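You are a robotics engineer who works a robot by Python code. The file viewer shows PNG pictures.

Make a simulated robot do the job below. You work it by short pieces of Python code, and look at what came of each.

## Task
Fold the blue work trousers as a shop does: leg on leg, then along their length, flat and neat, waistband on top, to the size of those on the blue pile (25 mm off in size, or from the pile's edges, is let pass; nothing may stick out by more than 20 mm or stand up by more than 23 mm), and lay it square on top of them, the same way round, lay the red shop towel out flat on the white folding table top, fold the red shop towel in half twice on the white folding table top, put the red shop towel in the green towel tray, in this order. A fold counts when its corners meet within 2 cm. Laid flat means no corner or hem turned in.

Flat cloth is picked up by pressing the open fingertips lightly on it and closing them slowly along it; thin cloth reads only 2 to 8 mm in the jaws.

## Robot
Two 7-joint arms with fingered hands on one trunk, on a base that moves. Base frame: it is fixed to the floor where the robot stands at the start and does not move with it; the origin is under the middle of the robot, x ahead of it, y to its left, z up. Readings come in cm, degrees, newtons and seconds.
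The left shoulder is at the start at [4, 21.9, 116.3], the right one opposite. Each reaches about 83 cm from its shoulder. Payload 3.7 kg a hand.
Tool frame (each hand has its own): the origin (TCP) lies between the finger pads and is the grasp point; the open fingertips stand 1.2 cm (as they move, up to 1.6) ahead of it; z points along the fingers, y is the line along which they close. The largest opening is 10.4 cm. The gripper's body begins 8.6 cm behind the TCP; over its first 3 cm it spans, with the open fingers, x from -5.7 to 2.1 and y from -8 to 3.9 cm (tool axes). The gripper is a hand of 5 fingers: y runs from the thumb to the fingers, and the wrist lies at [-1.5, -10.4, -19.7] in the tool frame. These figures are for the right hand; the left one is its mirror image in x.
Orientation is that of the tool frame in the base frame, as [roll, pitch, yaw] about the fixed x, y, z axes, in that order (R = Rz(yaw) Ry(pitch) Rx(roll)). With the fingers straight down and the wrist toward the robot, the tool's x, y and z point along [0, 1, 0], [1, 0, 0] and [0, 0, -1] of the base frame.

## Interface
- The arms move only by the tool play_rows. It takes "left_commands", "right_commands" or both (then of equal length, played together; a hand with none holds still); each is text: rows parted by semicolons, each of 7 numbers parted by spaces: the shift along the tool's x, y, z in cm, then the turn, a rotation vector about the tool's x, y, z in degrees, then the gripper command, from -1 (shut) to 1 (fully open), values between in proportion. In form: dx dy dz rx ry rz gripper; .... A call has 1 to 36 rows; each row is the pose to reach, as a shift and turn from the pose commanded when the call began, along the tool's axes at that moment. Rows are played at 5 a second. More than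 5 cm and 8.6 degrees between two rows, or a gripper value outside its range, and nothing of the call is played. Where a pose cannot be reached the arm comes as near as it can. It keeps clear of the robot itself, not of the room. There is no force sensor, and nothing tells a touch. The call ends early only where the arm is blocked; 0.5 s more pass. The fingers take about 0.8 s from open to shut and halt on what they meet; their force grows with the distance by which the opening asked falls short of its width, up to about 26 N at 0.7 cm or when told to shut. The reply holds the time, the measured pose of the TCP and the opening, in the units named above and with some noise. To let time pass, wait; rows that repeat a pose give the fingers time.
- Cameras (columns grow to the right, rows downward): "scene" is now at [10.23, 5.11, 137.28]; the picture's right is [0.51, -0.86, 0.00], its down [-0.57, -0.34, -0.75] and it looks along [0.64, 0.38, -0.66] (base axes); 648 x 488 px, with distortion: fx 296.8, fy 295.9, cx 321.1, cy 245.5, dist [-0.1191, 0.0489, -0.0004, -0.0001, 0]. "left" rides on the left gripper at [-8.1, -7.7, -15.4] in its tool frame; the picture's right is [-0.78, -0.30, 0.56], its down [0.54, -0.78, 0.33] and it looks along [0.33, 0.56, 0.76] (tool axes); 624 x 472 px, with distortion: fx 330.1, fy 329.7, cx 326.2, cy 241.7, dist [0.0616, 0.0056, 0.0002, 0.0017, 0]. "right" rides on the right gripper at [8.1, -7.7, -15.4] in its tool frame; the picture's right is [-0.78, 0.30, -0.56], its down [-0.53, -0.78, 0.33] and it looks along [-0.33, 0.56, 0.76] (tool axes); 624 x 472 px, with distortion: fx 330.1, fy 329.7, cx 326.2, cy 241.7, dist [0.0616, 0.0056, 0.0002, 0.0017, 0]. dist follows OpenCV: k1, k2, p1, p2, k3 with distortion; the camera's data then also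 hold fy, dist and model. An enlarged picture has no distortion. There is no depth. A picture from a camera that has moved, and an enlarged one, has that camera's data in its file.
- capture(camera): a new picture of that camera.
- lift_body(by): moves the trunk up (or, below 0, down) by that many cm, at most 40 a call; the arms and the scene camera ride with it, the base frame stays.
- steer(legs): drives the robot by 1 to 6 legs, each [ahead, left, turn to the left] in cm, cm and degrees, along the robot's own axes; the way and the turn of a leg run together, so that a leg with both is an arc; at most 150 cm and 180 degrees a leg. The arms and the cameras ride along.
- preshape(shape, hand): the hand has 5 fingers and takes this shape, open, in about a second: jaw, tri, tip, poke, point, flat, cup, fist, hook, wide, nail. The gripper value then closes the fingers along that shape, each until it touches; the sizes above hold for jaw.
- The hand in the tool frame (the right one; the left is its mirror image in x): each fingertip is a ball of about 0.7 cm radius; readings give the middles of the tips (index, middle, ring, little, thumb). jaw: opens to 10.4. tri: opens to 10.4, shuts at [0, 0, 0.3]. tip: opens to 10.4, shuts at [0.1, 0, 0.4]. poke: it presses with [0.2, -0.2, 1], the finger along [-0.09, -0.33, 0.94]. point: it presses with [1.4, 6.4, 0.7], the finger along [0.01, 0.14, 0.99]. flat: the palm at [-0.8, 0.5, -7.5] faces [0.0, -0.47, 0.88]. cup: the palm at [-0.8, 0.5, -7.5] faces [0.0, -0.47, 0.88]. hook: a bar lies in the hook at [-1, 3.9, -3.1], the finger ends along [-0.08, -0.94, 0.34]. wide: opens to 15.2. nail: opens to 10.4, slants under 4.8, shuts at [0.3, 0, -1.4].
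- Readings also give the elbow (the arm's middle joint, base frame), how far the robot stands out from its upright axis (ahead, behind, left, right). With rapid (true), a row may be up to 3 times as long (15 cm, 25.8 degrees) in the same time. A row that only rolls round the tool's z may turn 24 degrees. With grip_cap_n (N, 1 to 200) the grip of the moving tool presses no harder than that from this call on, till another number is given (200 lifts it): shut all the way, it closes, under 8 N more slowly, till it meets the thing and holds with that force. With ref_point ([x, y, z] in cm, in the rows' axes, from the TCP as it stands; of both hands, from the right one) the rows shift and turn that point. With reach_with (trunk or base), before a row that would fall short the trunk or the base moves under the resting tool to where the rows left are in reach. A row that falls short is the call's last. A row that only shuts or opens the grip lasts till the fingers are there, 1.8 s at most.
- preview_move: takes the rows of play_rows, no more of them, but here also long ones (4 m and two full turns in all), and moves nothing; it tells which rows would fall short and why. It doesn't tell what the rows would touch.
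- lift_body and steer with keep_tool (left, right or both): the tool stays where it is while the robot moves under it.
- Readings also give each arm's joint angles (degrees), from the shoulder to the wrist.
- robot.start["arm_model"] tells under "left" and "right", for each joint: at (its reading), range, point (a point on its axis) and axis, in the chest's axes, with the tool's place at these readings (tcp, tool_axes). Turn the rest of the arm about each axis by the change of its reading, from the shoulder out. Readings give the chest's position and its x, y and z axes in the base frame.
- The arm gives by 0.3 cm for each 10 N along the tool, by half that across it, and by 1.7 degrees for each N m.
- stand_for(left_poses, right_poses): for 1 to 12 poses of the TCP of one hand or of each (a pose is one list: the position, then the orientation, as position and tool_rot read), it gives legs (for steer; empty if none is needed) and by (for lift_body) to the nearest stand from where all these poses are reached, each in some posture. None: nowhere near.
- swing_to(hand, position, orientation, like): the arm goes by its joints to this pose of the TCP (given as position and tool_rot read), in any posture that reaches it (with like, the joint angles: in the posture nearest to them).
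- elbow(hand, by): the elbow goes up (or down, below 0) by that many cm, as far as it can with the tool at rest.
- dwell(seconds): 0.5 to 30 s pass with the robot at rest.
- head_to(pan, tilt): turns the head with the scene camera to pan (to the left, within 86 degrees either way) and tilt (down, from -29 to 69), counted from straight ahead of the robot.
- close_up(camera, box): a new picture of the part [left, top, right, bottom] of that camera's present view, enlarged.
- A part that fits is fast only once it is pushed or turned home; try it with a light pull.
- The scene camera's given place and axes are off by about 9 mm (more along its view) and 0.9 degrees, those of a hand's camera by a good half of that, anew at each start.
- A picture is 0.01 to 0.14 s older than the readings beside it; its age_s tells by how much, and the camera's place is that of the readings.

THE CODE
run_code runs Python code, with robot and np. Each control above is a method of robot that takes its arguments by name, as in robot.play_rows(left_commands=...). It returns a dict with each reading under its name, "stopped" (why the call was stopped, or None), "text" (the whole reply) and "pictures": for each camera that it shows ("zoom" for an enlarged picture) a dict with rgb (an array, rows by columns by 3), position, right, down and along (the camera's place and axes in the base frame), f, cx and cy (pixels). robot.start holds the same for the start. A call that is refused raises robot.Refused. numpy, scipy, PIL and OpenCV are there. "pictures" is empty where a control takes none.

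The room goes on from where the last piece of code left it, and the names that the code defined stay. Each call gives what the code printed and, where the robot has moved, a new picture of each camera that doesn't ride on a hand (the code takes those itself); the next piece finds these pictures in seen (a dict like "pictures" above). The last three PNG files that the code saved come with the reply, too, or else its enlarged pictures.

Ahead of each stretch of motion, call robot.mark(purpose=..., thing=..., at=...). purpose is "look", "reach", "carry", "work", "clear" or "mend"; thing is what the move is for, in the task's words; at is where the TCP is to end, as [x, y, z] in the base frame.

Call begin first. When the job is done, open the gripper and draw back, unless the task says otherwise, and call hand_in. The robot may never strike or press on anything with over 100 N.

Request:
begin()

```text
The code runs in /workdir/runs/start0.
time_s: 0.0
left_position: [38.46, 43.99, 111.95]
left_tool_rot: [-179.9, 0.1, 90.0]
left_finger_gap: 10.36
left_shape: jaw
left_fingertips: [[-0.63, 5.81, 0.37], [1.1, 5.88, 0.41], [2.78, 6.01, 0.01], [4.28, 5.68, -1.98], [0.0, -5.9, 0.09]]
left_joint angles: [5.1, 84.0, 32.1, 113.6, 85.3, -92.1, 20.3]
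left_elbow: [5.97, 53.95, 114.54]
right_position: [41.78, 8.62, 110.43]
right_tool_rot: [-179.9, 0.0, 90.0]
right_finger_gap: 10.37
right_shape: jaw
right_fingertips: [[0.59, 5.75, 0.33], [-1.08, 5.84, 0.41], [-2.82, 5.92, -0.08], [-4.29, 5.7, -1.9], [0.04, -5.92, 0.2]]
right_joint angles: [108.5, 4.1, -81.3, 101.0, -107.0, 100.2, -86.0]
right_elbow: [34.06, -22.28, 126.33]
trunk travel left (down, up): [-40.0, 7.1]
robot x, y, heading: [0.19, 0.19, 0.3]
stands out: [49.4, 34.4, 60.3, 27.9]
chest position: [0.07, 0.22, 116.32]
chest axes: [[1.0, 0.0, -0.0014], [0.0, 1.0, -0.0024], [0.0014, 0.0024, 1.0]]
head pan, tilt: [30.7, 41.5]
at 0 s; pictures: scene
```

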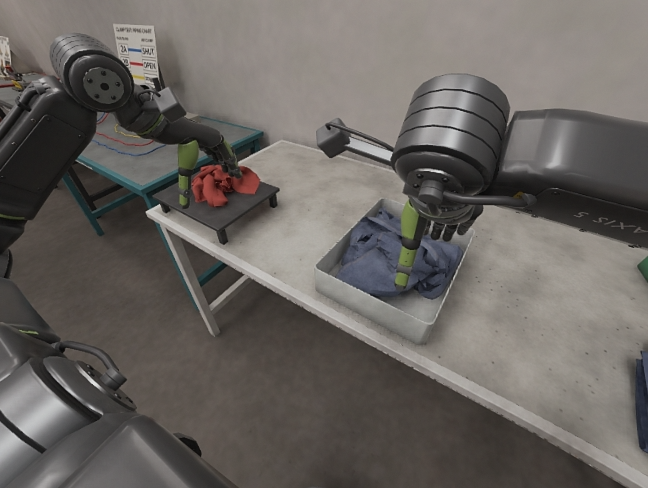

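```python
import json, time
from PIL import Image
print(robot.start.keys())
print({k:v for k,v in robot.start.items() if k not in('pictures','text')})
P={}
for c in ['scene','left','right']:
    r=robot.capture(camera=c)
    p=r['pictures'][c]; P[c]=p
    print(c,{k:v for k,v in p.items() if k!='rgb'})
    Image.fromarray(p['rgb']).save(f'{c}.png')
```

```text
dict_keys(['stopped', 'text', 'time_s', 'left_position', 'left_tool_rot', 'left_finger_gap', 'left_shape', 'left_fingertips', 'left_joint angles', 'left_elbow', 'right_position', 'right_tool_rot', 'right_finger_gap', 'right_shape', 'right_fingertips', 'right_joint angles', 'right_elbow', 'trunk travel left (down, up)', 'robot x, y, heading', 'stands out', 'chest position', 'chest axes', 'head pan, tilt', 'pictures', 'arm_model'])
{'stopped': None, 'time_s': 0.0, 'left_position': [38.46, 43.99, 111.95], 'left_tool_rot': [-179.9, 0.1, 90.0], 'left_finger_gap': 10.36, 'left_shape': 'jaw', 'left_fingertips': [[-0.63, 5.81, 0.37], [1.1, 5.88, 0.41], [2.78, 6.01, 0.01], [4.28, 5.68, -1.98], [0.0, -5.9, 0.09]], 'left_joint angles': [5.1, 84.0, 32.1, 113.6, 85.3, -92.1, 20.3], 'left_elbow': [5.97, 53.95, 114.54], 'right_position': [41.78, 8.62, 110.43], 'right_tool_rot': [-179.9, 0.0, 90.0], 'right_finger_gap': 10.37, 'right_shape': 'jaw', 'right_fingertips': [[0.59, 5.75, 0.33], [-1.08, 5.84, 0.41], [-2.82, 5.92, -0.08], [-4.29, 5.7, -1.9], [0.04, -5.92, 0.2]], 'right_joint angles': [108.5, 4.1, -81.3, 101.0, -107.0, 100.2, -86.0], 'right_elbow': [34.06, -22.28, 126.33], 'trunk travel left (down, up)': [-40.0, 7.1], 'robot x, y, heading': [0.19, 0.19, 0.3], 'stands out': [49.4, 34.4, 60.3, 27.9], 'chest position': [0.07, 0.22, 116.32], 'chest axes': [[1.0, 0.0, -0.0014], [0.0, 1.0, -0.0024], [0.0014, 0.0024, 1.0]], 'head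 pan, tilt': [30.7, 41.5], 'arm_model': {'left': {'at': [5.14, 84.01, 32.07, 113.65, 85.3, -92.1, 20.33], 'range': [[-66.0, 170.0], [-23.0, 147.0], [-147.0, 147.0], [2.0, 144.0], [-164.0, 164.0], [-115.0, 115.0], [-172.0, 172.0]], 'point': [[3.84, 14.78, 0.1], [3.84, 21.63, 0.12], [3.93, 31.1, -0.85], [5.73, 53.29, -1.9], [13.18, 51.89, 3.96], [27.62, 44.93, 15.77], [30.94, 44.94, 11.38]], 'axis': [[0.0, -1.0, -0.0024], [0.9959, -0.0002, 0.0909], [-0.0095, -0.9948, 0.1016], [0.6054, -0.0866, -0.7912], [-0.7253, 0.3495, -0.5931], [-0.2772, -0.9369, -0.2131], [-0.6032, -0.0029, 0.7976]], 'slides': [False, False, False, False, False, False, False], 'tcp': [38.1, 43.5, -3.95], 'tool_axes': [[0.0002, 1.0, 0.0038], [1.0, -0.0002, 0.0017], [0.0017, 0.0038, -1.0]]}, 'right': {'at': [108.48, 4.1, -81.3, 100.98, -107.04, 100.24, -85.98], 'range': [[-66.0, 170.0], [-23.0, 147.0], [-147.0, 147.0], [2.0, 144.0], [-164.0, 164.0], [-115.0, 115.0], [-172.0, 172.0]], 'point': [[3.84, -15.34, 0.03], [3.84, -22.2, 0.01], [12.84, -22.88, 3.03], [33.87, -22.52, 10.41], [34.22, -13.09, 12.08], [31.0, 6.45, 14.17], [34.32, 6.47, 9.78]], 'axis': [[0.0, -1.0, -0.0024], [0.3183, 0.0023, -0.948], [0.9456, -0.0722, 0.3173], [-0.3249, -0.1531, 0.9333], [-0.1616, 0.9813, 0.1047], [-0.7957, -0.0668, -0.602], [0.6032, 0.0033, -0.7976]], 'slides': [False, False, False, False, False, False, False], 'tcp': [41.48, 8.03, -5.53], 'tool_axes': [[0.0006, 1.0, 0.0046], [1.0, -0.0006, 0.0018], [0.0018, 0.0046, -1.0]]}}}
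scene {'position': array([ 10.23,   5.11, 137.28]), 'right': array([ 0.5106, -0.8598,  0.0014]), 'down': array([-0.5711, -0.3403, -0.747 ]), 'along': array([ 0.6428,  0.3807, -0.6648]), 'f': 296.8, 'cx': 321.1, 'cy': 245.5, 'fy': 295.9, 'dist': array([-1.191e-01,  4.890e-02, -4.000e-04, -1.000e-04,  0.000e+00]), 'model': 'radial', 'age_s': 0.05}
left {'position': array([ 30.64,  35.99, 127.36]), 'right': array([-0.2961, -0.7772, -0.5552]), 'down': array([-0.7783,  0.5332, -0.3315]), 'along': array([ 0.5538,  0.3339, -0.7628]), 'f': 330.1, 'cx': 326.2, 'cy': 241.7, 'fy': 329.7, 'dist': array([0.0616, 0.0056, 0.0002, 0.0017, 0.    ]), 'model': 'radial', 'age_s': 0.042}
right {'position': array([ 33.94,  16.75, 126.02]), 'right': array([ 0.296 , -0.7765,  0.5564]), 'down': array([-0.7784, -0.5336, -0.3306]), 'along': array([ 0.5536, -0.3352, -0.7623]), 'f': 330.1, 'cx': 326.2, 'cy': 241.7, 'fy': 329.7, 'dist': array([0.0616, 0.0056, 0.0002, 0.0017, 0.    ]), 'model': 'radial', 'age_s': 0.024}
at 0 s; pictures: scene.png, left.png, right.png
```

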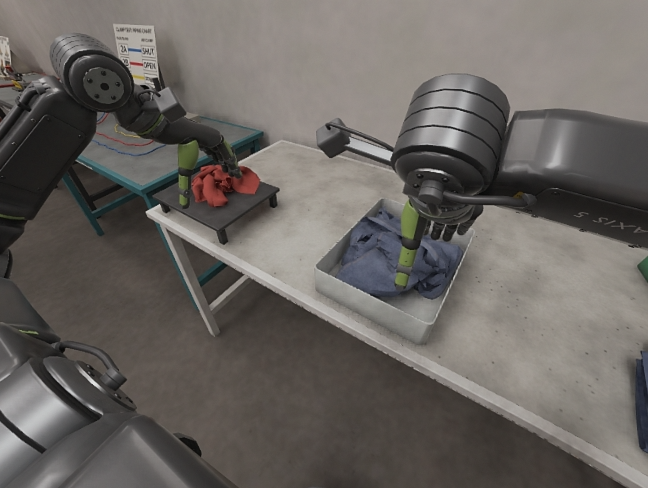

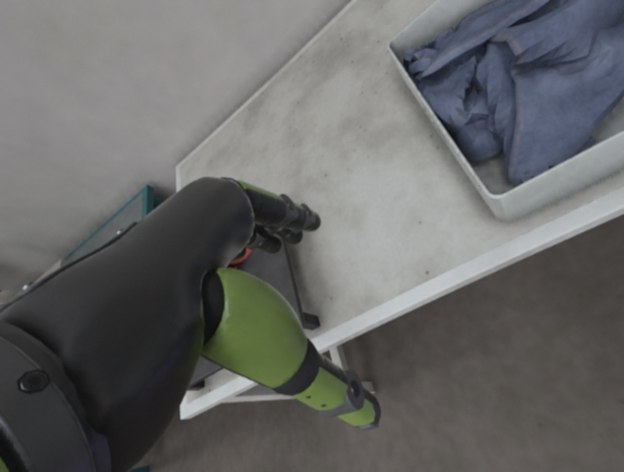

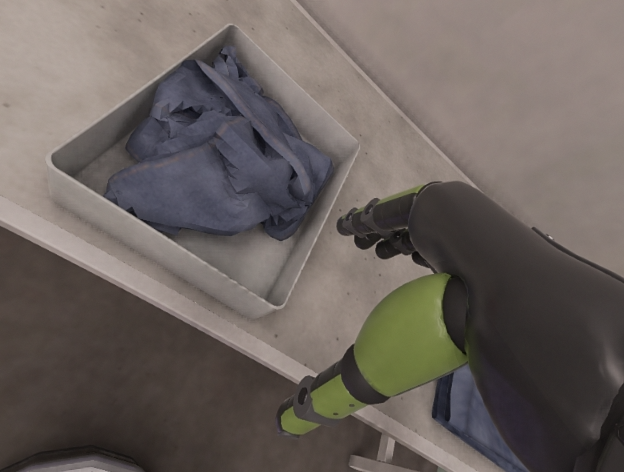

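```python
import cv2
from scipy.spatial.transform import Rotation as Rot
np.set_printoptions(precision=2,suppress=True)
def KD(p):
    K=np.array([[p['f'],0,p['cx']],[0,p.get('fy',p['f']),p['cy']],[0,0,1.]])
    D=np.array(p['dist'],float) if p.get('dist') is not None else np.zeros(5)
    return K,D
def Rc(p): return np.array([p['right'],p['down'],p['along']],float).T
def ray(p,uv):
    K,D=KD(p)
    uv=np.array(uv,float).reshape(-1,1,2)
    n=cv2.undistortPointsIter(uv,K,D,None,None,(3,100,1e-9)).reshape(-1,2)
    d=np.c_[n,np.ones(len(n))]@Rc(p).T
    return d/np.linalg.norm(d,axis=1)[:,None]
def onz(p,uv,z):
    d=ray(p,uv); o=np.array(p['position'],float)
    t=(z-o[2])/d[:,2]
    return (o+d*t[:,None]).squeeze()
def proj(p,X):
    K,D=KD(p)
    X=(np.array(X,float).reshape(-1,3)-p['position'])@Rc(p)
    uv,_=cv2.projectPoints(X,np.zeros(3),np.zeros(3),K,D)
    return uv.reshape(-1,2).squeeze()
def tri(*obs):
    A=np.zeros((3,3));b=np.zeros(3);L=[]
    for p,uv in obs:
        d=ray(p,uv)[0];o=np.array(p['position'],float)
        M=np.eye(3)-np.outer(d,d);A+=M;b+=M@o;L.append((o,M))
    X=np.linalg.solve(A,b)
    return X,[round(float(np.linalg.norm(M@(X-o))),2) for o,M in L]
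def save(p,name,scale=1):
    im=Image.fromarray(p['rgb'] if isinstance(p,dict) else p)
    if scale!=1: im=im.resize((int(im.width*scale),int(im.height*scale)),Image.LANCZOS)
    im.save(name)
def cap(c): return robot.capture(camera=c)['pictures'][c]
def zoom(c,box): return robot.close_up(camera=c,box=[int(b) for b in box])['pictures']['zoom']
P0=dict(P)
z0=zoom('scene',[300,170,480,350]); save(z0,'z0.png'); print({k:v for k,v in z0.items() if k!='rgb'},z0['rgb'].shape)
robot.mark(purpose='look',thing='blue pile and green towel tray',at=[41.8,8.6,110.4])
r=robot.head_to(pan=-30,tilt=42)
print(r['text'])
P1=cap('scene'); save(P1,'s1.png',1.5)
```

```text
{'position': array([ 10.23,   5.11, 137.28]), 'right': array([ 0.51, -0.86,  0.  ]), 'down': array([-0.57, -0.34, -0.75]), 'along': array([ 0.64,  0.38, -0.66]), 'f': 768.1, 'cx': 136.5, 'cy': 203.6, 'age_s': 0.05} (488, 648, 3)
time_s: 1.7
left_position: [38.5, 43.99, 111.96]
left_tool_rot: [-179.9, 0.1, 90.0]
left_finger_gap: 10.36
left_shape: jaw
left_fingertips: [[-0.63, 5.81, 0.37], [1.1, 5.88, 0.41], [2.78, 6.01, 0.01], [4.28, 5.68, -1.98], [0.0, -5.9, 0.09]]
left_joint angles: [5.1, 84.2, 31.9, 113.5, 85.5, -92.0, 20.3]
left_elbow: [5.89, 53.58, 114.15]
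right_position: [41.8, 8.62, 110.42]
right_tool_rot: [-179.9, 0.1, 90.0]
right_finger_gap: 10.37
right_shape: jaw
right_fingertips: [[0.59, 5.75, 0.33], [-1.08, 5.84, 0.41], [-2.82, 5.92, -0.08], [-4.29, 5.7, -1.9], [0.04, -5.92, 0.2]]
right_joint angles: [108.5, 4.1, -81.3, 100.8, -107.0, 100.2, -86.1]
right_elbow: [34.06, -22.28, 126.33]
trunk travel left (down, up): [-40.0, 7.1]
robot x, y, heading: [0.19, 0.19, 0.3]
stands out: [49.4, 34.4, 60.3, 27.9]
chest position: [0.07, 0.22, 116.32]
chest axes: [[1.0, 0.0, -0.0014], [0.0, 1.0, -0.0024], [0.0014, 0.0024, 1.0]]
head pan, tilt: [-30.1, 41.9]
at 2 s; pictures: scene, z0.png, s1.png
```

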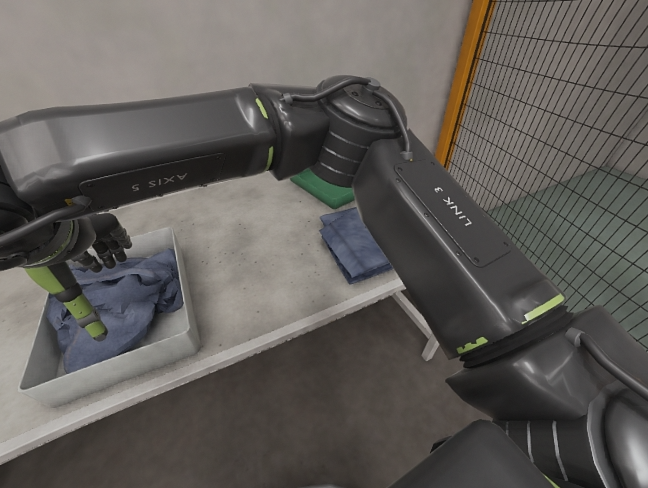

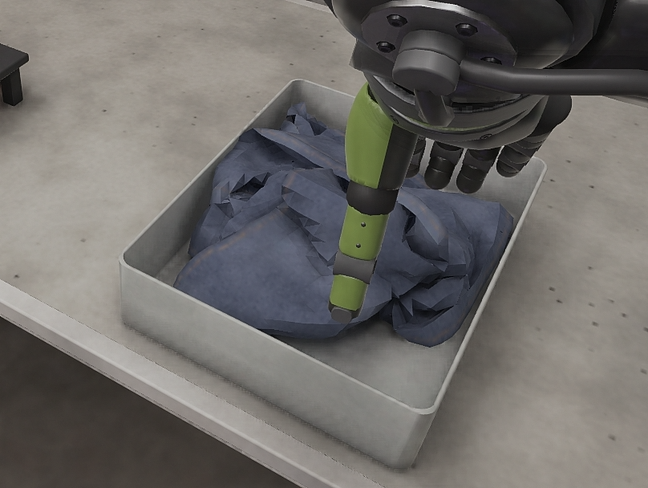

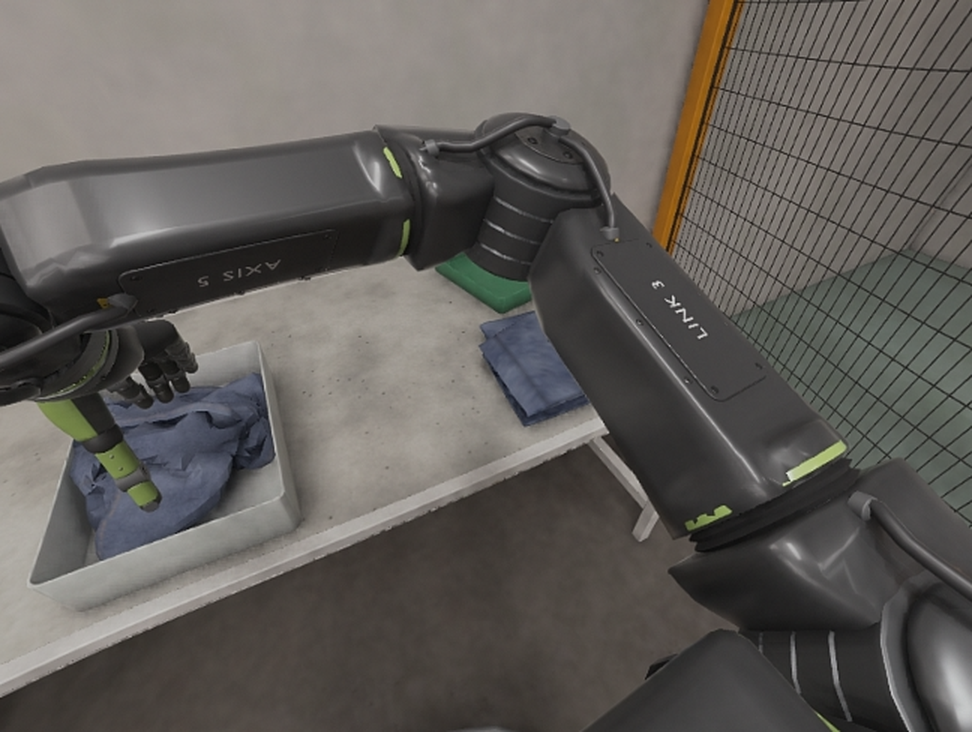

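```python
S0,L0,R0=P0['scene'],P0['left'],P0['right']
print('bin NL',tri((S0,(315.5,264)),(R0,(49,158)),(L0,(494,198)),(P1,(19,388))))
print('bin NR',tri((S0,(430,324)),(R0,(280,307)),(P1,(191,329))))
print('bin FL',tri((S0,(383,198)),(R0,(231,24)),(L0,(390,44))))
print('bin FR',tri((R0,(359,144)),(P1,(171,228))))
print('table FL',tri((S0,(281,140)),(L0,(177,166))))
print('table NL',tri((S0,(146,211)),(L0,(181,405))))
print('bin NR bottom',tri((S0,(423,344)),(R0,(252,320)),(P1,(197,353))))
z=zoom('scene',[280,140,440,310]); save(z,'z1.png',1.5); Z1=z
z=zoom('right',[40,10,380,330]); save(z,'z2.png',1.5); Z2=z
z=zoom('left',[380,0,624,230]); save(z,'z3.png',1.5); Z3=z
```

```text
bin NL (array([51.27, 30.86, 87.92]), [0.36, 0.31, 0.54, 0.71])
bin NR (array([49.49,  2.55, 87.27]), [0.54, 0.19, 0.55])
bin FL (array([86.98, 28.68, 87.57]), [0.34, 0.38, 0.04])
bin FR (array([86.68,  0.21, 86.42]), [0.02, 0.02])
table FL (array([128.72,  99.67,  77.33]), [0.03, 0.03])
table NL (array([ 54.  , 108.23,  74.4 ]), [0.53, 0.53])
bin NR bottom (array([48.3 ,  3.04, 81.05]), [0.39, 0.34, 0.05])
at 2 s; pictures: z1.png, z2.png, z3.png
```

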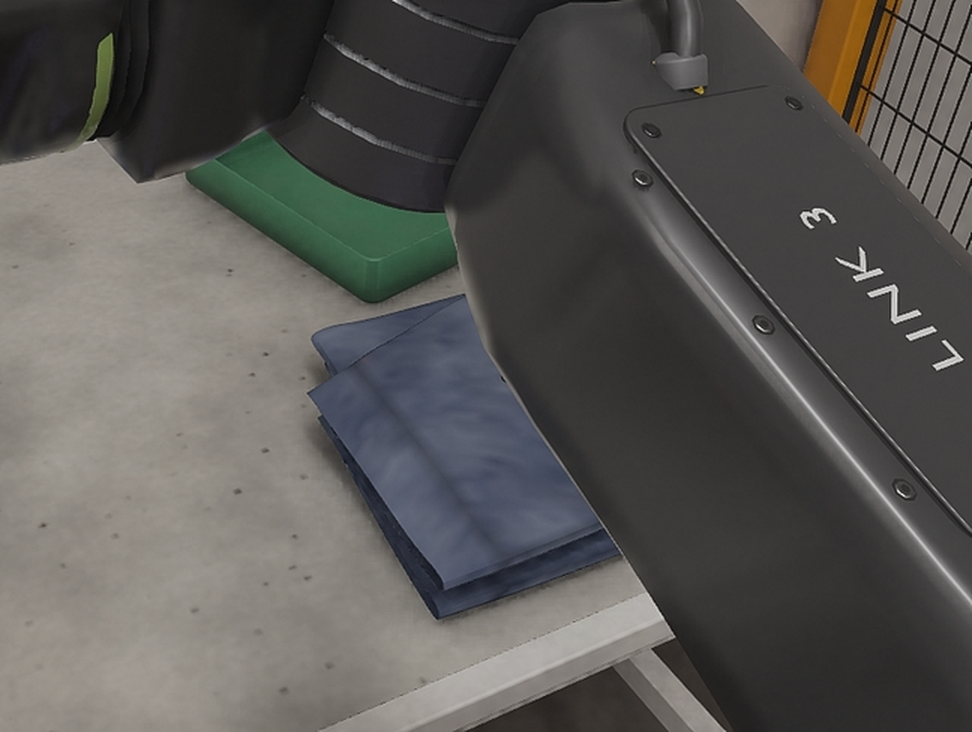

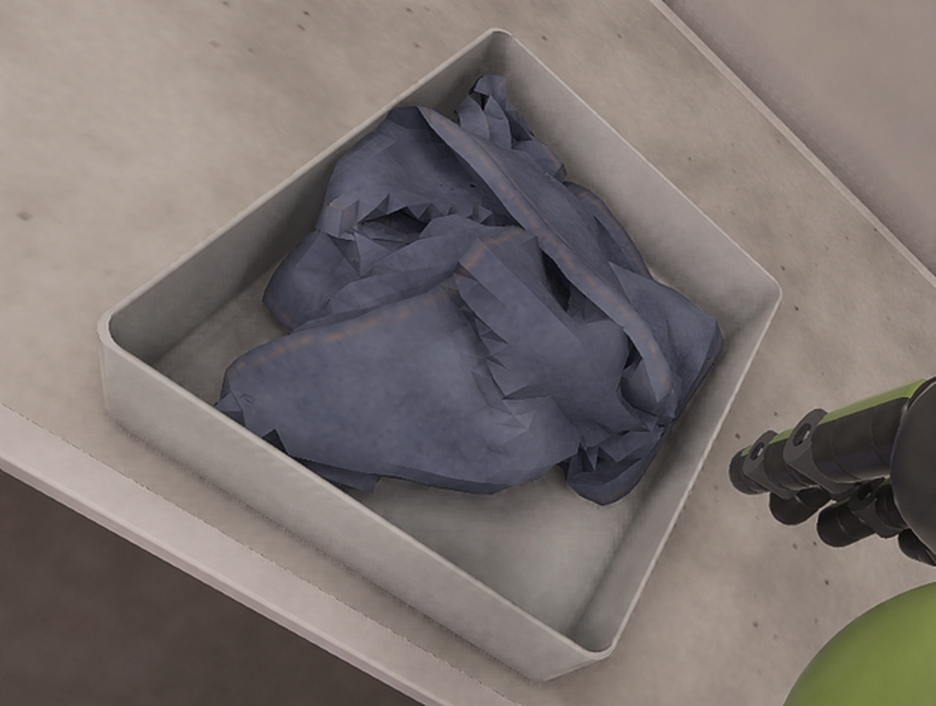

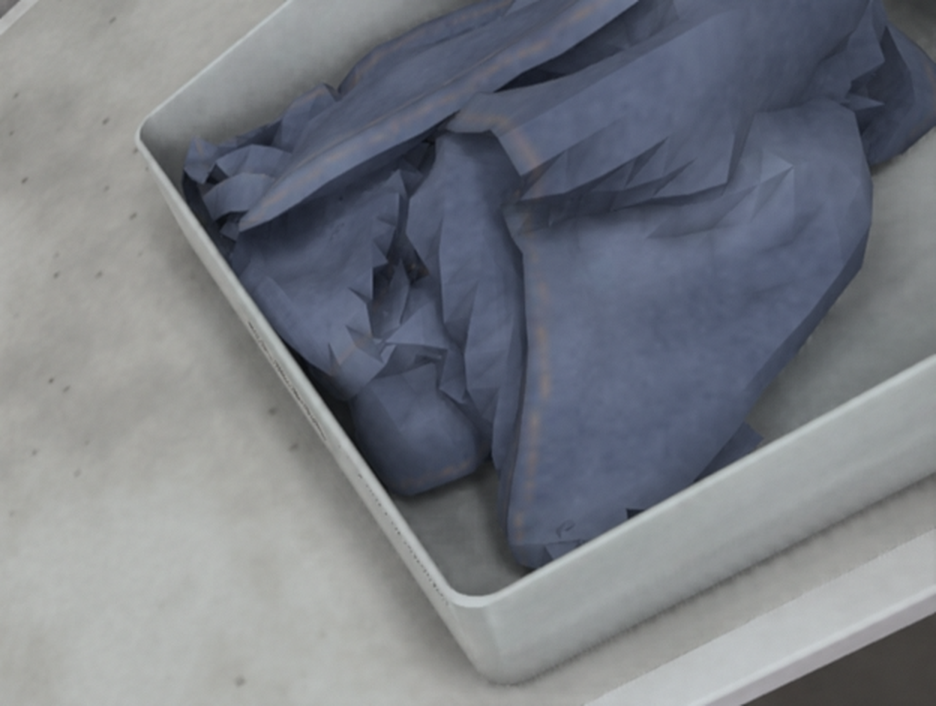

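```python
def top(p,z,xr,yr,s=5,grid=10,name=None):
    xs=np.arange(xr[1],xr[0],-1/s); ys=np.arange(yr[1],yr[0],-1/s)
    Y,X=np.meshgrid(ys,xs)
    W=np.stack([X,Y,np.full_like(X,z)],-1).reshape(-1,3)
    C=(W-p['position'])@Rc(p)
    K,D=KD(p)
    a=C[:,0]/C[:,2];b=C[:,1]/C[:,2];r2=a*a+b*b
    k=1+D[0]*r2+D[1]*r2*r2+D[4]*r2**3
    u=K[0,0]*(a*k+2*D[2]*a*b+D[3]*(r2+2*a*a))+K[0,2]
    v=K[1,1]*(b*k+D[2]*(r2+2*b*b)+2*D[3]*a*b)+K[1,2]
    bad=(C[:,2]<=1)|(r2>3.5); u[bad]=-10
    im=cv2.remap(p['rgb'],u.reshape(X.shape).astype('f4'),v.reshape(X.shape).astype('f4'),cv2.INTER_CUBIC)
    if grid:
        ov=im.copy()
        for x in np.arange(np.ceil(xr[0]/grid)*grid,xr[1]+.01,grid):
            r=int(round((xr[1]-x)*s)); cv2.line(ov,(0,r),(im.shape[1],r),(255,255,0),1)
        for y in np.arange(np.ceil(yr[0]/grid)*grid,yr[1]+.01,grid):
            c=int(round((yr[1]-y)*s)); cv2.line(ov,(c,0),(c,im.shape[0]),(255,255,0),1)
        im=cv2.addWeighted(im,.75,ov,.25,0)
        for x in np.arange(np.ceil(xr[0]/grid)*grid,xr[1]+.01,grid):
            r=int(round((xr[1]-x)*s)); cv2.putText(im,f'{x:.0f}',(2,r-2),0,.4,(255,255,0),1)
        for y in np.arange(np.ceil(yr[0]/grid)*grid,yr[1]+.01,grid):
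            c=int(round((yr[1]-y)*s)); cv2.putText(im,f'{y:.0f}',(c+2,12),0,.4,(255,255,0),1)
    if name: Image.fromarray(im).save(name)
    return im
a=top(S0,79,(30,135),(-100,115),5); b=top(P1,79,(30,135),(-100,115),5)
save(np.vstack([a,b]),'t.png')
a=top(R0,79,(30,135),(-100,115),5); b=top(L0,79,(30,135),(-100,115),5)
save(np.vstack([a,b]),'t2.png')
```

```text
at 2 s; pictures: t.png, t2.png
```

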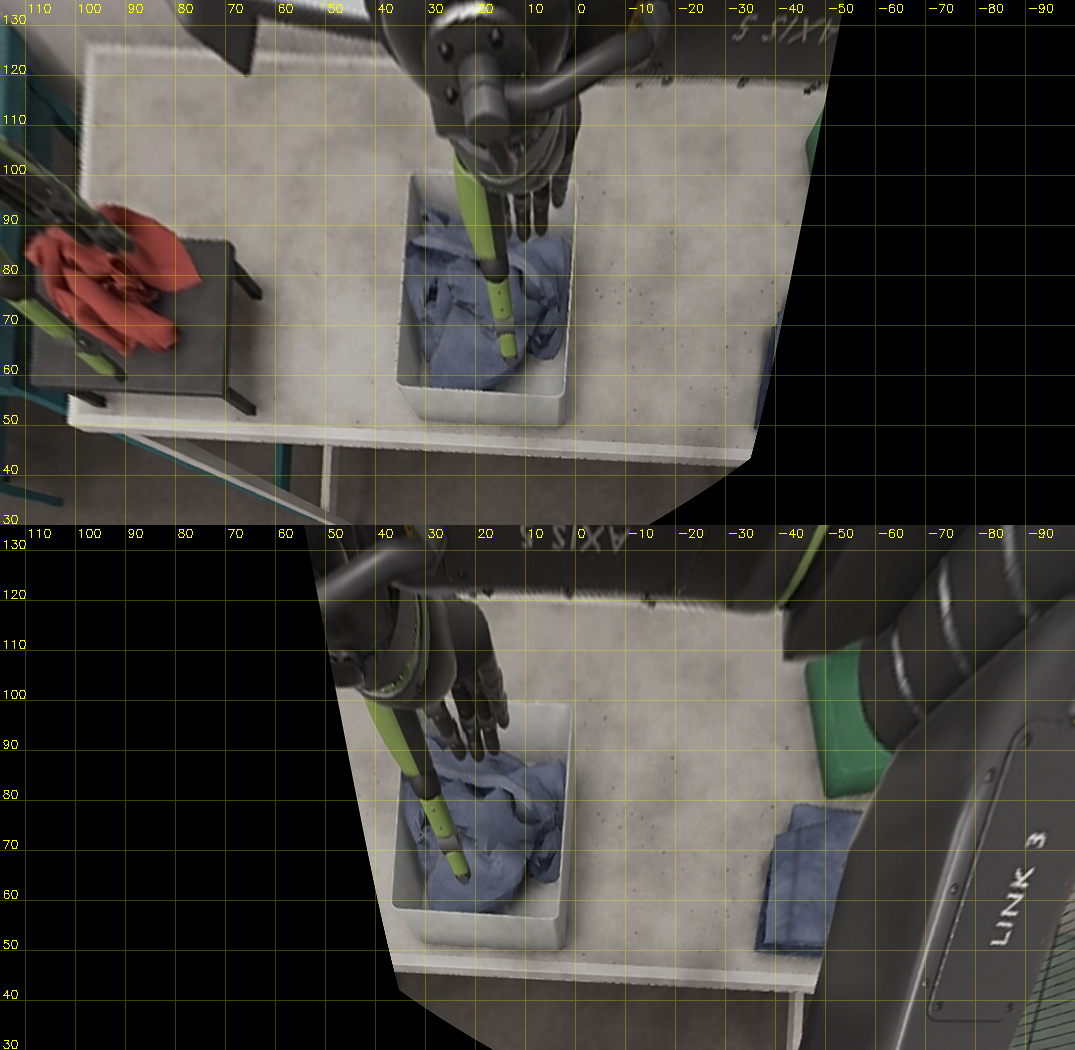

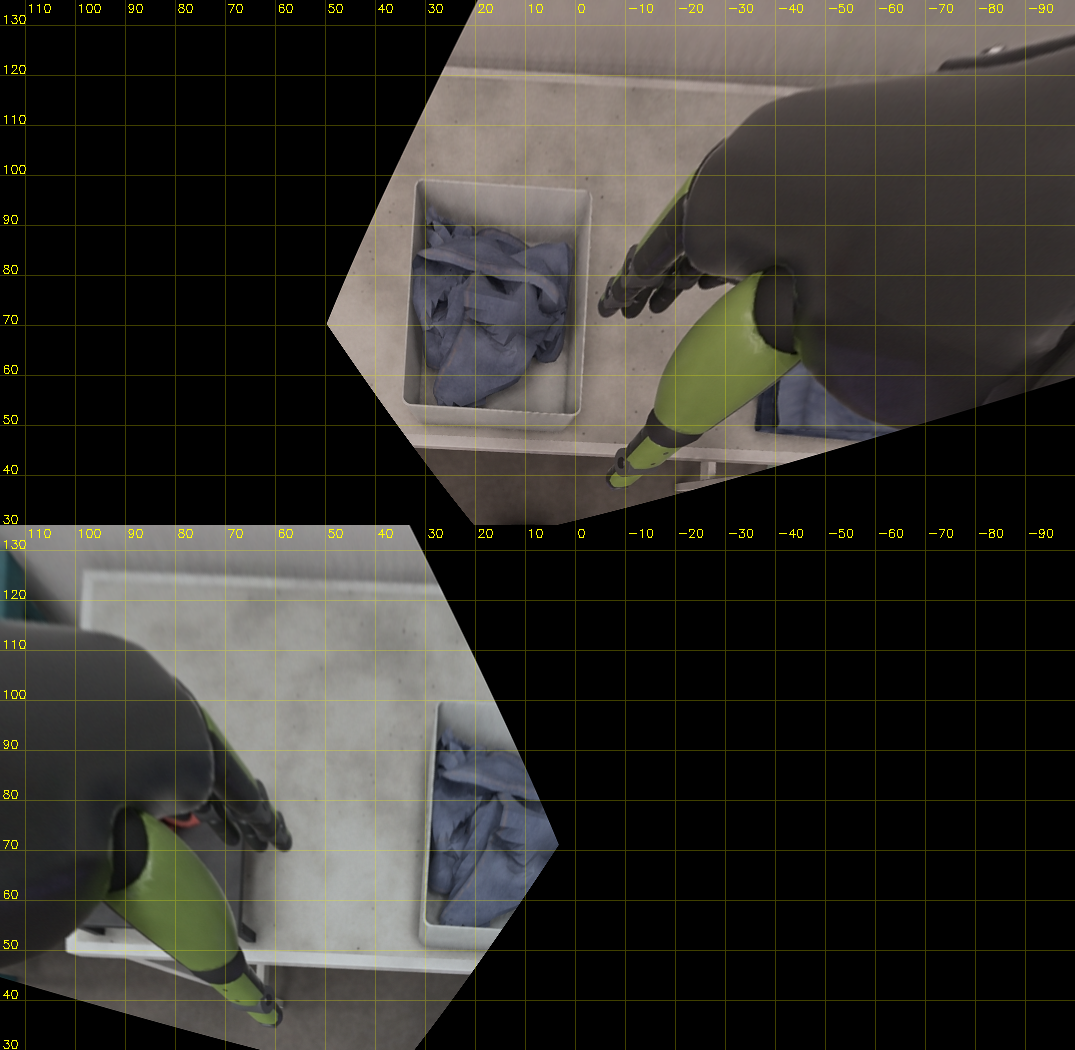

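```python
def enh(rgb,g=1.0,lo=1,hi=99):
    a=rgb.astype('f4'); l,h=np.percentile(a,[lo,hi]); a=np.clip((a-l)/(h-l),0,1)**g
    return (a*255).astype('u1')
z=zoom('right',[120,35,280,155]); save(enh(z['rgb'],.7),'z1.png',1.6); Za=z
z=zoom('right',[210,120,350,250]); save(enh(z['rgb'],.7),'z2.png',1.6); Zb=z
z=zoom('right',[90,110,260,240]); save(enh(z['rgb'],.7),'z3.png',1.6); Zc=z
```

```text
at 2 s; pictures: z1.png, z2.png, z3.png
```

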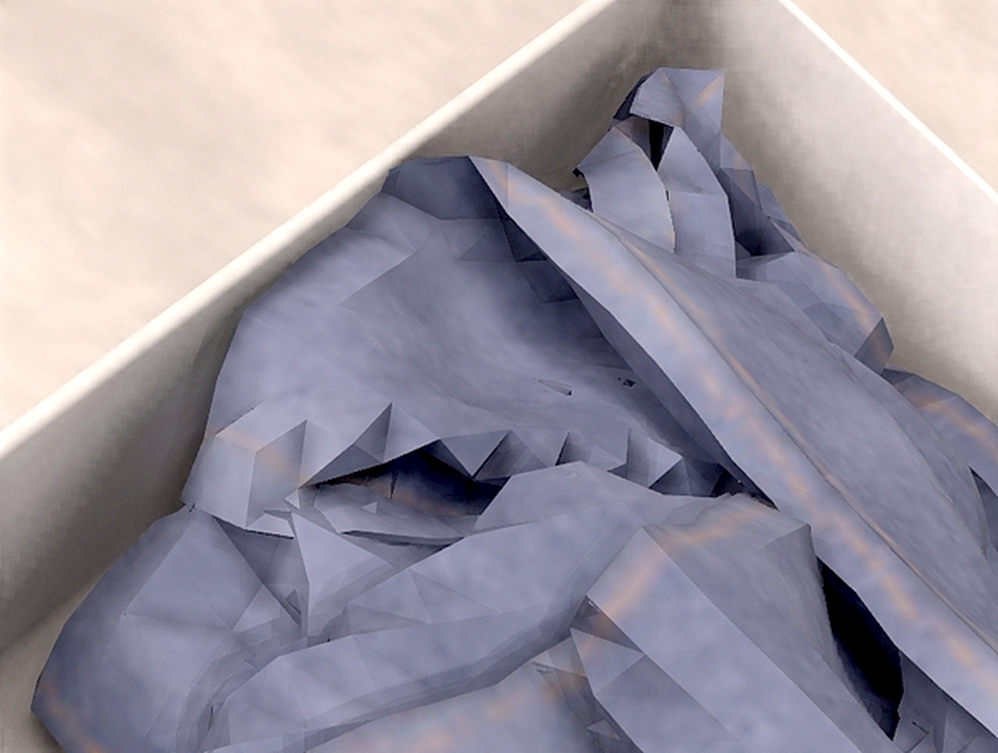

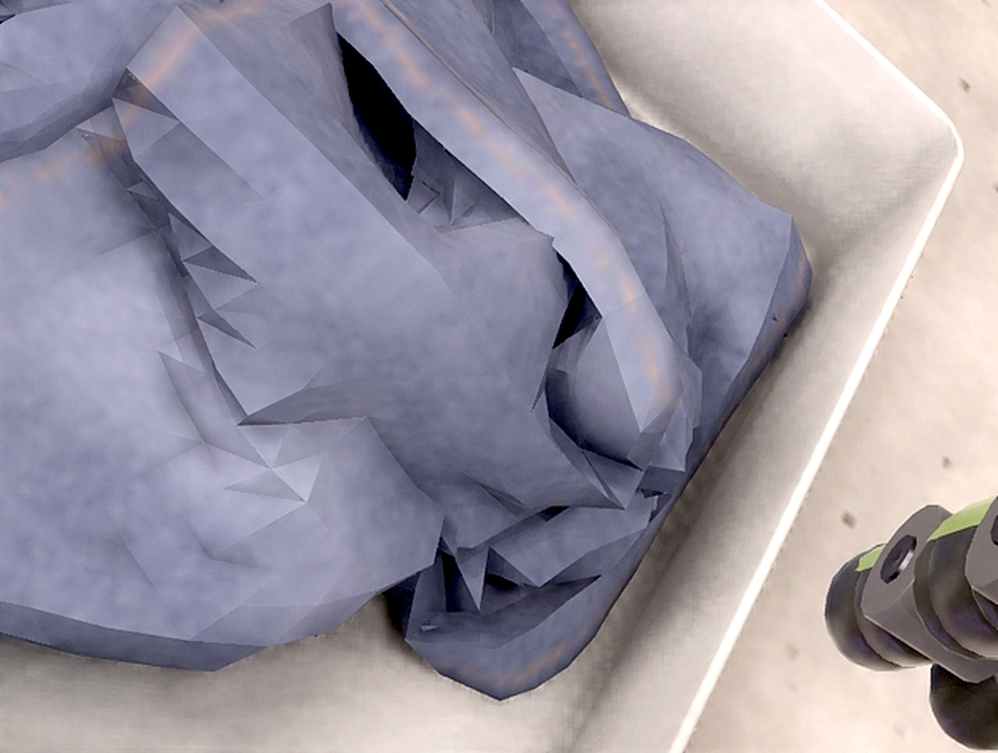

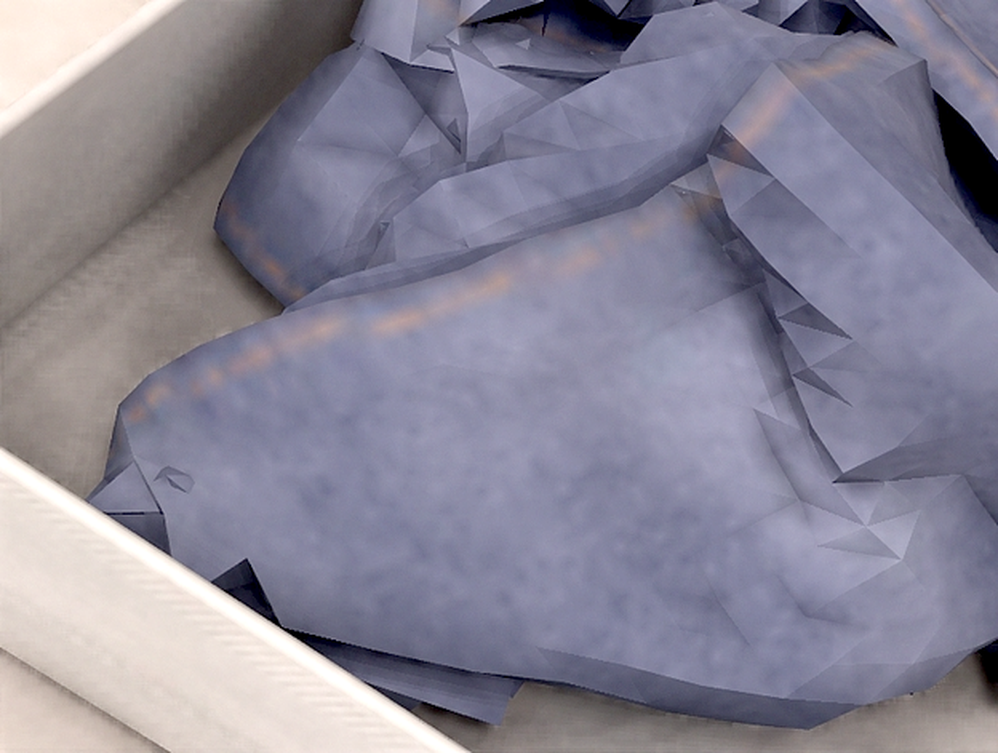

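```python
print('seam end',tri((Za,(470/1.6,157/1.6)),(Z3,(240/1.5,228/1.5)),(z0,(252,129))))
print('ridge corner',tri((Za,(588/1.6,597/1.6)),(Z3,(524/1.5,176/1.5))))
print('tuft',tri((Za,(723/1.6,71/1.6)),(Z3,(190/1.5,138/1.5)),(z0,(303,102))))
print('spike',tri((Zb,(240/1.6,424/1.6)),(Z3,(727/1.5,182/1.5))))
# kinematics
AM=robot.start['arm_model']
def fk(side,q,full=False):
    m=AM[side];R=np.eye(3);t=np.zeros(3);pts=[];axs=[]
    for i in range(7):
        a=np.array(m['axis'][i]);a=a/np.linalg.norm(a);p=np.array(m['point'][i])
        pts.append(R@p+t);axs.append(R@a)
        Ri=Rot.from_rotvec(a*np.radians(q[i]-m['at'][i])).as_matrix()
        t=t+R@(p-Ri@p);R=R@Ri
    P=R@np.array(m['tcp'])+t;T=R@np.array(m['tool_axes']).T
    return (P,T,np.array(pts),np.array(axs)) if full else (P,T)
def ik(side,P,T,q0,it=80):
    rg=np.array(AM[side]['range']);q=np.array(q0,float)
    for k in range(it):
        p,t,pts,axs=fk(side,q,True)
        e=np.r_[P-p,20*Rot.from_matrix(T@t.T).as_rotvec()]
        if np.linalg.norm(e)<.02: break
        J=np.vstack([np.cross(axs,p-pts).T,20*axs.T])
        w=np.ones(7)
        for _ in range(2):
            Jw=J*w; dq=w*(Jw.T@np.linalg.solve(Jw@Jw.T+1.0*np.eye(6),e))
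            lim=((q<=rg[:,0]+2.01)&(dq<0))|((q>=rg[:,1]-2.01)&(dq>0))
            if not lim.any(): break
            w[lim]=0
        dq=np.degrees(dq);dq*=min(1,15/max(1e-9,abs(dq).max()))
        q=np.clip(q+dq,rg[:,0]+2,rg[:,1]-2)
    return q,np.linalg.norm(e)
def RPY(r): return Rot.from_euler('xyz',r,degrees=True).as_matrix()
def toRPY(R): return Rot.from_matrix(R).as_euler('xyz',degrees=True)
DOWN=np.array([[0,1,0],[1,0,0],[0,0,-1.]]).T
def Rz(a): return Rot.from_euler('z',a,degrees=True).as_matrix()
def Ry(a): return Rot.from_euler('y',a,degrees=True).as_matrix()
def Rx(a): return Rot.from_euler('x',a,degrees=True).as_matrix()
def ori(yaw=0,tilt=0,roll=0):
    # yaw: heading of the fingers side (left +); tilt: fingertips swing forward; roll: fingertips swing to the left
    return Rz(yaw)@Ry(-tilt)@Rx(roll)@DOWN
ST={};CMD={};GR={'left':1.,'right':1.}
def upd(r,reset=False):
    ST.update({k:v for k,v in r.items() if k not in('pictures',)})
    if reset:
        for s in('left','right'): CMD[s]=(np.array(r[s+'_position'],float),RPY(r[s+'_tool_rot']))
    return r
upd(r,True)
def show():
    for s in('left','right'):
        print(s,ST[s+'_position'],ST[s+'_tool_rot'],'gap',ST[s+'_finger_gap'],'q',ST[s+'_joint angles'],'elb',ST[s+'_elbow'],'cmd',CMD[s][0])
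    print('t',ST['time_s'],'base',ST['robot x, y, heading'],'chest',ST['chest position'],'stopped',ST['stopped'])
for s in('left','right'):
    P_,T_,pts,axs=fk(s,ST[s+'_joint angles'],True);print(P_+ST['chest position'],T_,pts)
print(ori(0,30))
import os;print(os.cpu_count())
```

```text
seam end (array([73.8 , 28.42, 88.88]), [0.06, 0.18, 0.13])
ridge corner (array([62.67, 20.69, 92.23]), [0.01, 0.01])
tuft (array([85.17, 26.74, 86.23]), [0.1, 0.17, 0.07])
spike (array([60.18, 14.75, 87.63]), [0.22, 0.22])
[ 38.18  43.71 112.33] [[ 0.  1. -0.]
 [ 1. -0.  0.]
 [ 0. -0. -1.]] [[ 3.84 14.78  0.1 ]
 [ 3.84 21.63  0.12]
 [ 3.93 31.1  -0.82]
 [ 5.72 53.3  -1.8 ]
 [13.2  51.9   4.03]
 [27.7  44.95 15.77]
 [31.   44.95 11.37]]
[ 41.62   8.25 110.82] [[ 0.  1.  0.]
 [ 1. -0.  0.]
 [ 0.  0. -1.]] [[  3.84 -15.34   0.03]
 [  3.84 -22.2    0.01]
 [ 12.84 -22.88   3.03]
 [ 33.87 -22.52  10.42]
 [ 34.24 -13.09  12.1 ]
 [ 31.08   6.45  14.21]
 [ 34.4    6.47   9.82]]
[[ 0.    0.87  0.5 ]
 [ 1.    0.    0.  ]
 [ 0.    0.5  -0.87]]
2
at 2 s; pictures: none, as the robot has not moved
```

```python
zl=zoom('left',[400,0,560,120]); ZL=zl; save(enh(zl['rgb'],.7),'z1.png',1.6)
def curve_tri(pa,ua,pb,ub,n=200):
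    ub=np.array(ub,float);t=np.linspace(0,len(ub)-1,n)
    U=np.c_[np.interp(t,range(len(ub)),ub[:,0]),np.interp(t,range(len(ub)),ub[:,1])]
    out=[]
    for u in ua:
        res=[tri((pa,u),(pb,v)) for v in U]; k=int(np.argmin([r[1][0] for r in res])); out.append((res[k][0],res[k][1][0],k))
    return out
for o in curve_tri(Za,np.array([(490,172),(560,218),(640,300),(735,408),(810,490),(900,580)])/1.6,Z3,np.array([(255,217),(290,190),(380,135),(470,88),(560,35),(610,0)])/1.5): print(o)
```

```text
(array([69.58, 26.8 , 92.77]), 0.0, 38)
(array([74.11, 26.4 , 88.77]), 0.0, 24)
(array([72.8 , 23.95, 89.55]), 0.0, 58)
(array([71.21, 21.  , 90.25]), 0.0, 91)
(array([71.41, 18.82, 89.49]), 0.0, 112)
(array([72.24, 16.12, 88.17]), 0.0, 135)
at 2 s; pictures: z1.png
```

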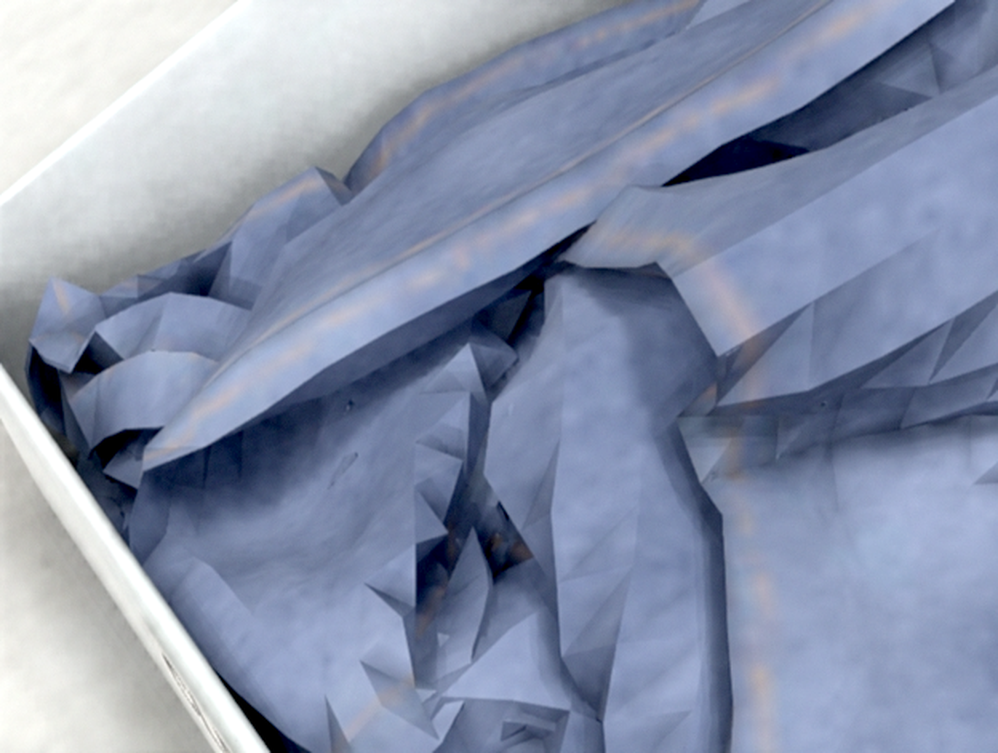

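```python
from scipy.interpolate import PchipInterpolator
from scipy.spatial.transform import Slerp
def track(side,wps,N):
    # wps: (row, pos, R, grip); None keeps the previous
    p,R=CMD[side];g=GR[side];ks=[0];Ps=[p];Rs=[R];Gs=[g]
    for k,p2,R2,g2 in wps:
        p=p if p2 is None else np.array(p2,float);R=R if R2 is None else R2;g=g if g2 is None else g2
        ks.append(k);Ps.append(p);Rs.append(R);Gs.append(g)
    kk=np.clip(np.arange(1,N+1),0,ks[-1])
    e=0.6
    k2=np.r_[-e,ks,ks[-1]+e]
    pad=lambda A:np.array([A[0]]+list(A)+[A[-1]])
    Pp=PchipInterpolator(k2,pad(Ps))(kk)
    cum=np.r_[0,np.cumsum([np.linalg.norm(Rot.from_matrix(Rs[i].T@Rs[i+1]).as_rotvec())+1e-9 for i in range(len(Rs)-1)])]
    cc=np.clip(PchipInterpolator(k2,pad(cum))(kk),0,cum[-1])
    Rr=Slerp(cum,Rot.from_matrix(np.array(Rs)))(cc).as_matrix()
    return [(Pp[i],Rr[i],float(np.interp(kk[i],ks,Gs))) for i in range(N)]
def rows_of(side,tr):
    p0,R0=CMD[side];out=[]
    for p,R,g in tr:
        d=R0.T@(p-p0);rv=np.degrees(Rot.from_matrix(R0.T@R).as_rotvec())
        out.append(' '.join(f'{v:.3f}' for v in [*d,*rv,np.clip(g,-1,1)]))
    return '; '.join(out)
def steps(side,tr):
    p,R=CMD[side];a=b=0
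    for p2,R2,g in tr:
        a=max(a,np.linalg.norm(p2-p));b=max(b,np.degrees(np.linalg.norm(Rot.from_matrix(R.T@R2).as_rotvec())));p,R=p2,R2
    return round(a,2),round(b,2)
def play(T,dry=False,**kw):
    N=len(next(iter(T.values())))
    if dry:
        print({s:steps(s,T[s]) for s in T},N)
        sub=np.unique(np.linspace(0,N-1,min(N,36)).round().astype(int))
        r=robot.preview_move(**{s+'_commands':rows_of(s,[T[s][i] for i in sub]) for s in T});print(r['text'][:900]);return r
    lim=(14.9,25.5) if kw.get('rapid') else (4.99,8.55)
    for s in T:
        a,b=steps(s,T[s]);assert a<=lim[0] and b<=lim[1],(s,a,b)
    for i in range(0,N,36):
        r=robot.play_rows(**{s+'_commands':rows_of(s,T[s][i:i+36]) for s in T},**kw);upd(r)
        for s in T:
            p,R,g=T[s][min(N,i+36)-1];CMD[s]=(p,R);GR[s]=g
        extra=[l for l in r['text'].split('\n') if l.split(':')[0] not in r]
        if extra: print('NOTE',extra)
        if r['stopped']:
            print('STOPPED',r['stopped']);upd(r,True);break
    return r
def mv(L=None,R=None,dry=False,**kw):
    W={s:w for s,w in(('left',L),('right',R)) if w}
    N=int(max(w[-1][0] for w in W.values()))
    return play({s:track(s,w,N) for s,w in W.items()},dry,**kw)
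def gap(cm): return cm/10.4*2-1
print(tri((Za,(640/1.6,300/1.6)),(z0,(300,150))))
for o in curve_tri(Za,np.array([(560,218),(640,300),(735,408),(810,490)])/1.6,z0,[(255,131),(280,141),(310,154),(345,172)]): print(o)
Lw=[(12,(70,25,101),ori(0,10),gap(7))]
Rw=[(16,(33,-36,95),ori(0,35),None)]
r=mv(Lw,Rw,dry=True)
```

```text
(array([80.57, 25.1 , 82.56]), [0.35, 0.35])
(array([77.67, 27.25, 85.46]), 0.0, 48)
(array([75.92, 24.53, 86.61]), 0.0, 91)
(array([73.  , 21.2 , 88.55]), 0.0, 139)
(array([71.98, 18.85, 88.94]), 0.0, 175)
{'left': (np.float64(4.75), np.float64(1.25)), 'right': (np.float64(4.48), np.float64(3.27))} 16
left hand would fall short: row 12, 13, 14, 15, 16 (row 12: joint 1, 2 at its end (1 is at the shoulder); short by 0.4 cm and 0.0 degrees; another posture of the arm reaches the last pose; with reach_with the robot looks for a place from which the rows are in reach)
right hand would fall short: row 7, 8, 9, 10, 11, 12, 13, 14, 15, 16 (row 7: joint 4 at its end (1 is at the shoulder); short by 0.5 cm and 0.0 degrees; the last pose is in reach with the trunk moved by 5.0 cm; with reach_with the robot looks for a place from which the rows are in reach)
left fingertips at the last pose, as now bent (base frame): [[75.6, 24.3, 101.9], [75.7, 26.0, 101.8], [75.7, 27.7, 102.2], [75.1, 29.2, 104.0], [64.0, 24.9, 99.9]]
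right fingertips at the last pose, as now bent (base frame): [[37.8, -35.5, 98.2], [37.9, -37.2, 98.1], [37.7, -38.9, 98.5], [36.4, -40.4, 99.9], [28.2, -36.1, 91.5]]
at 2 s; pictures: scene
```

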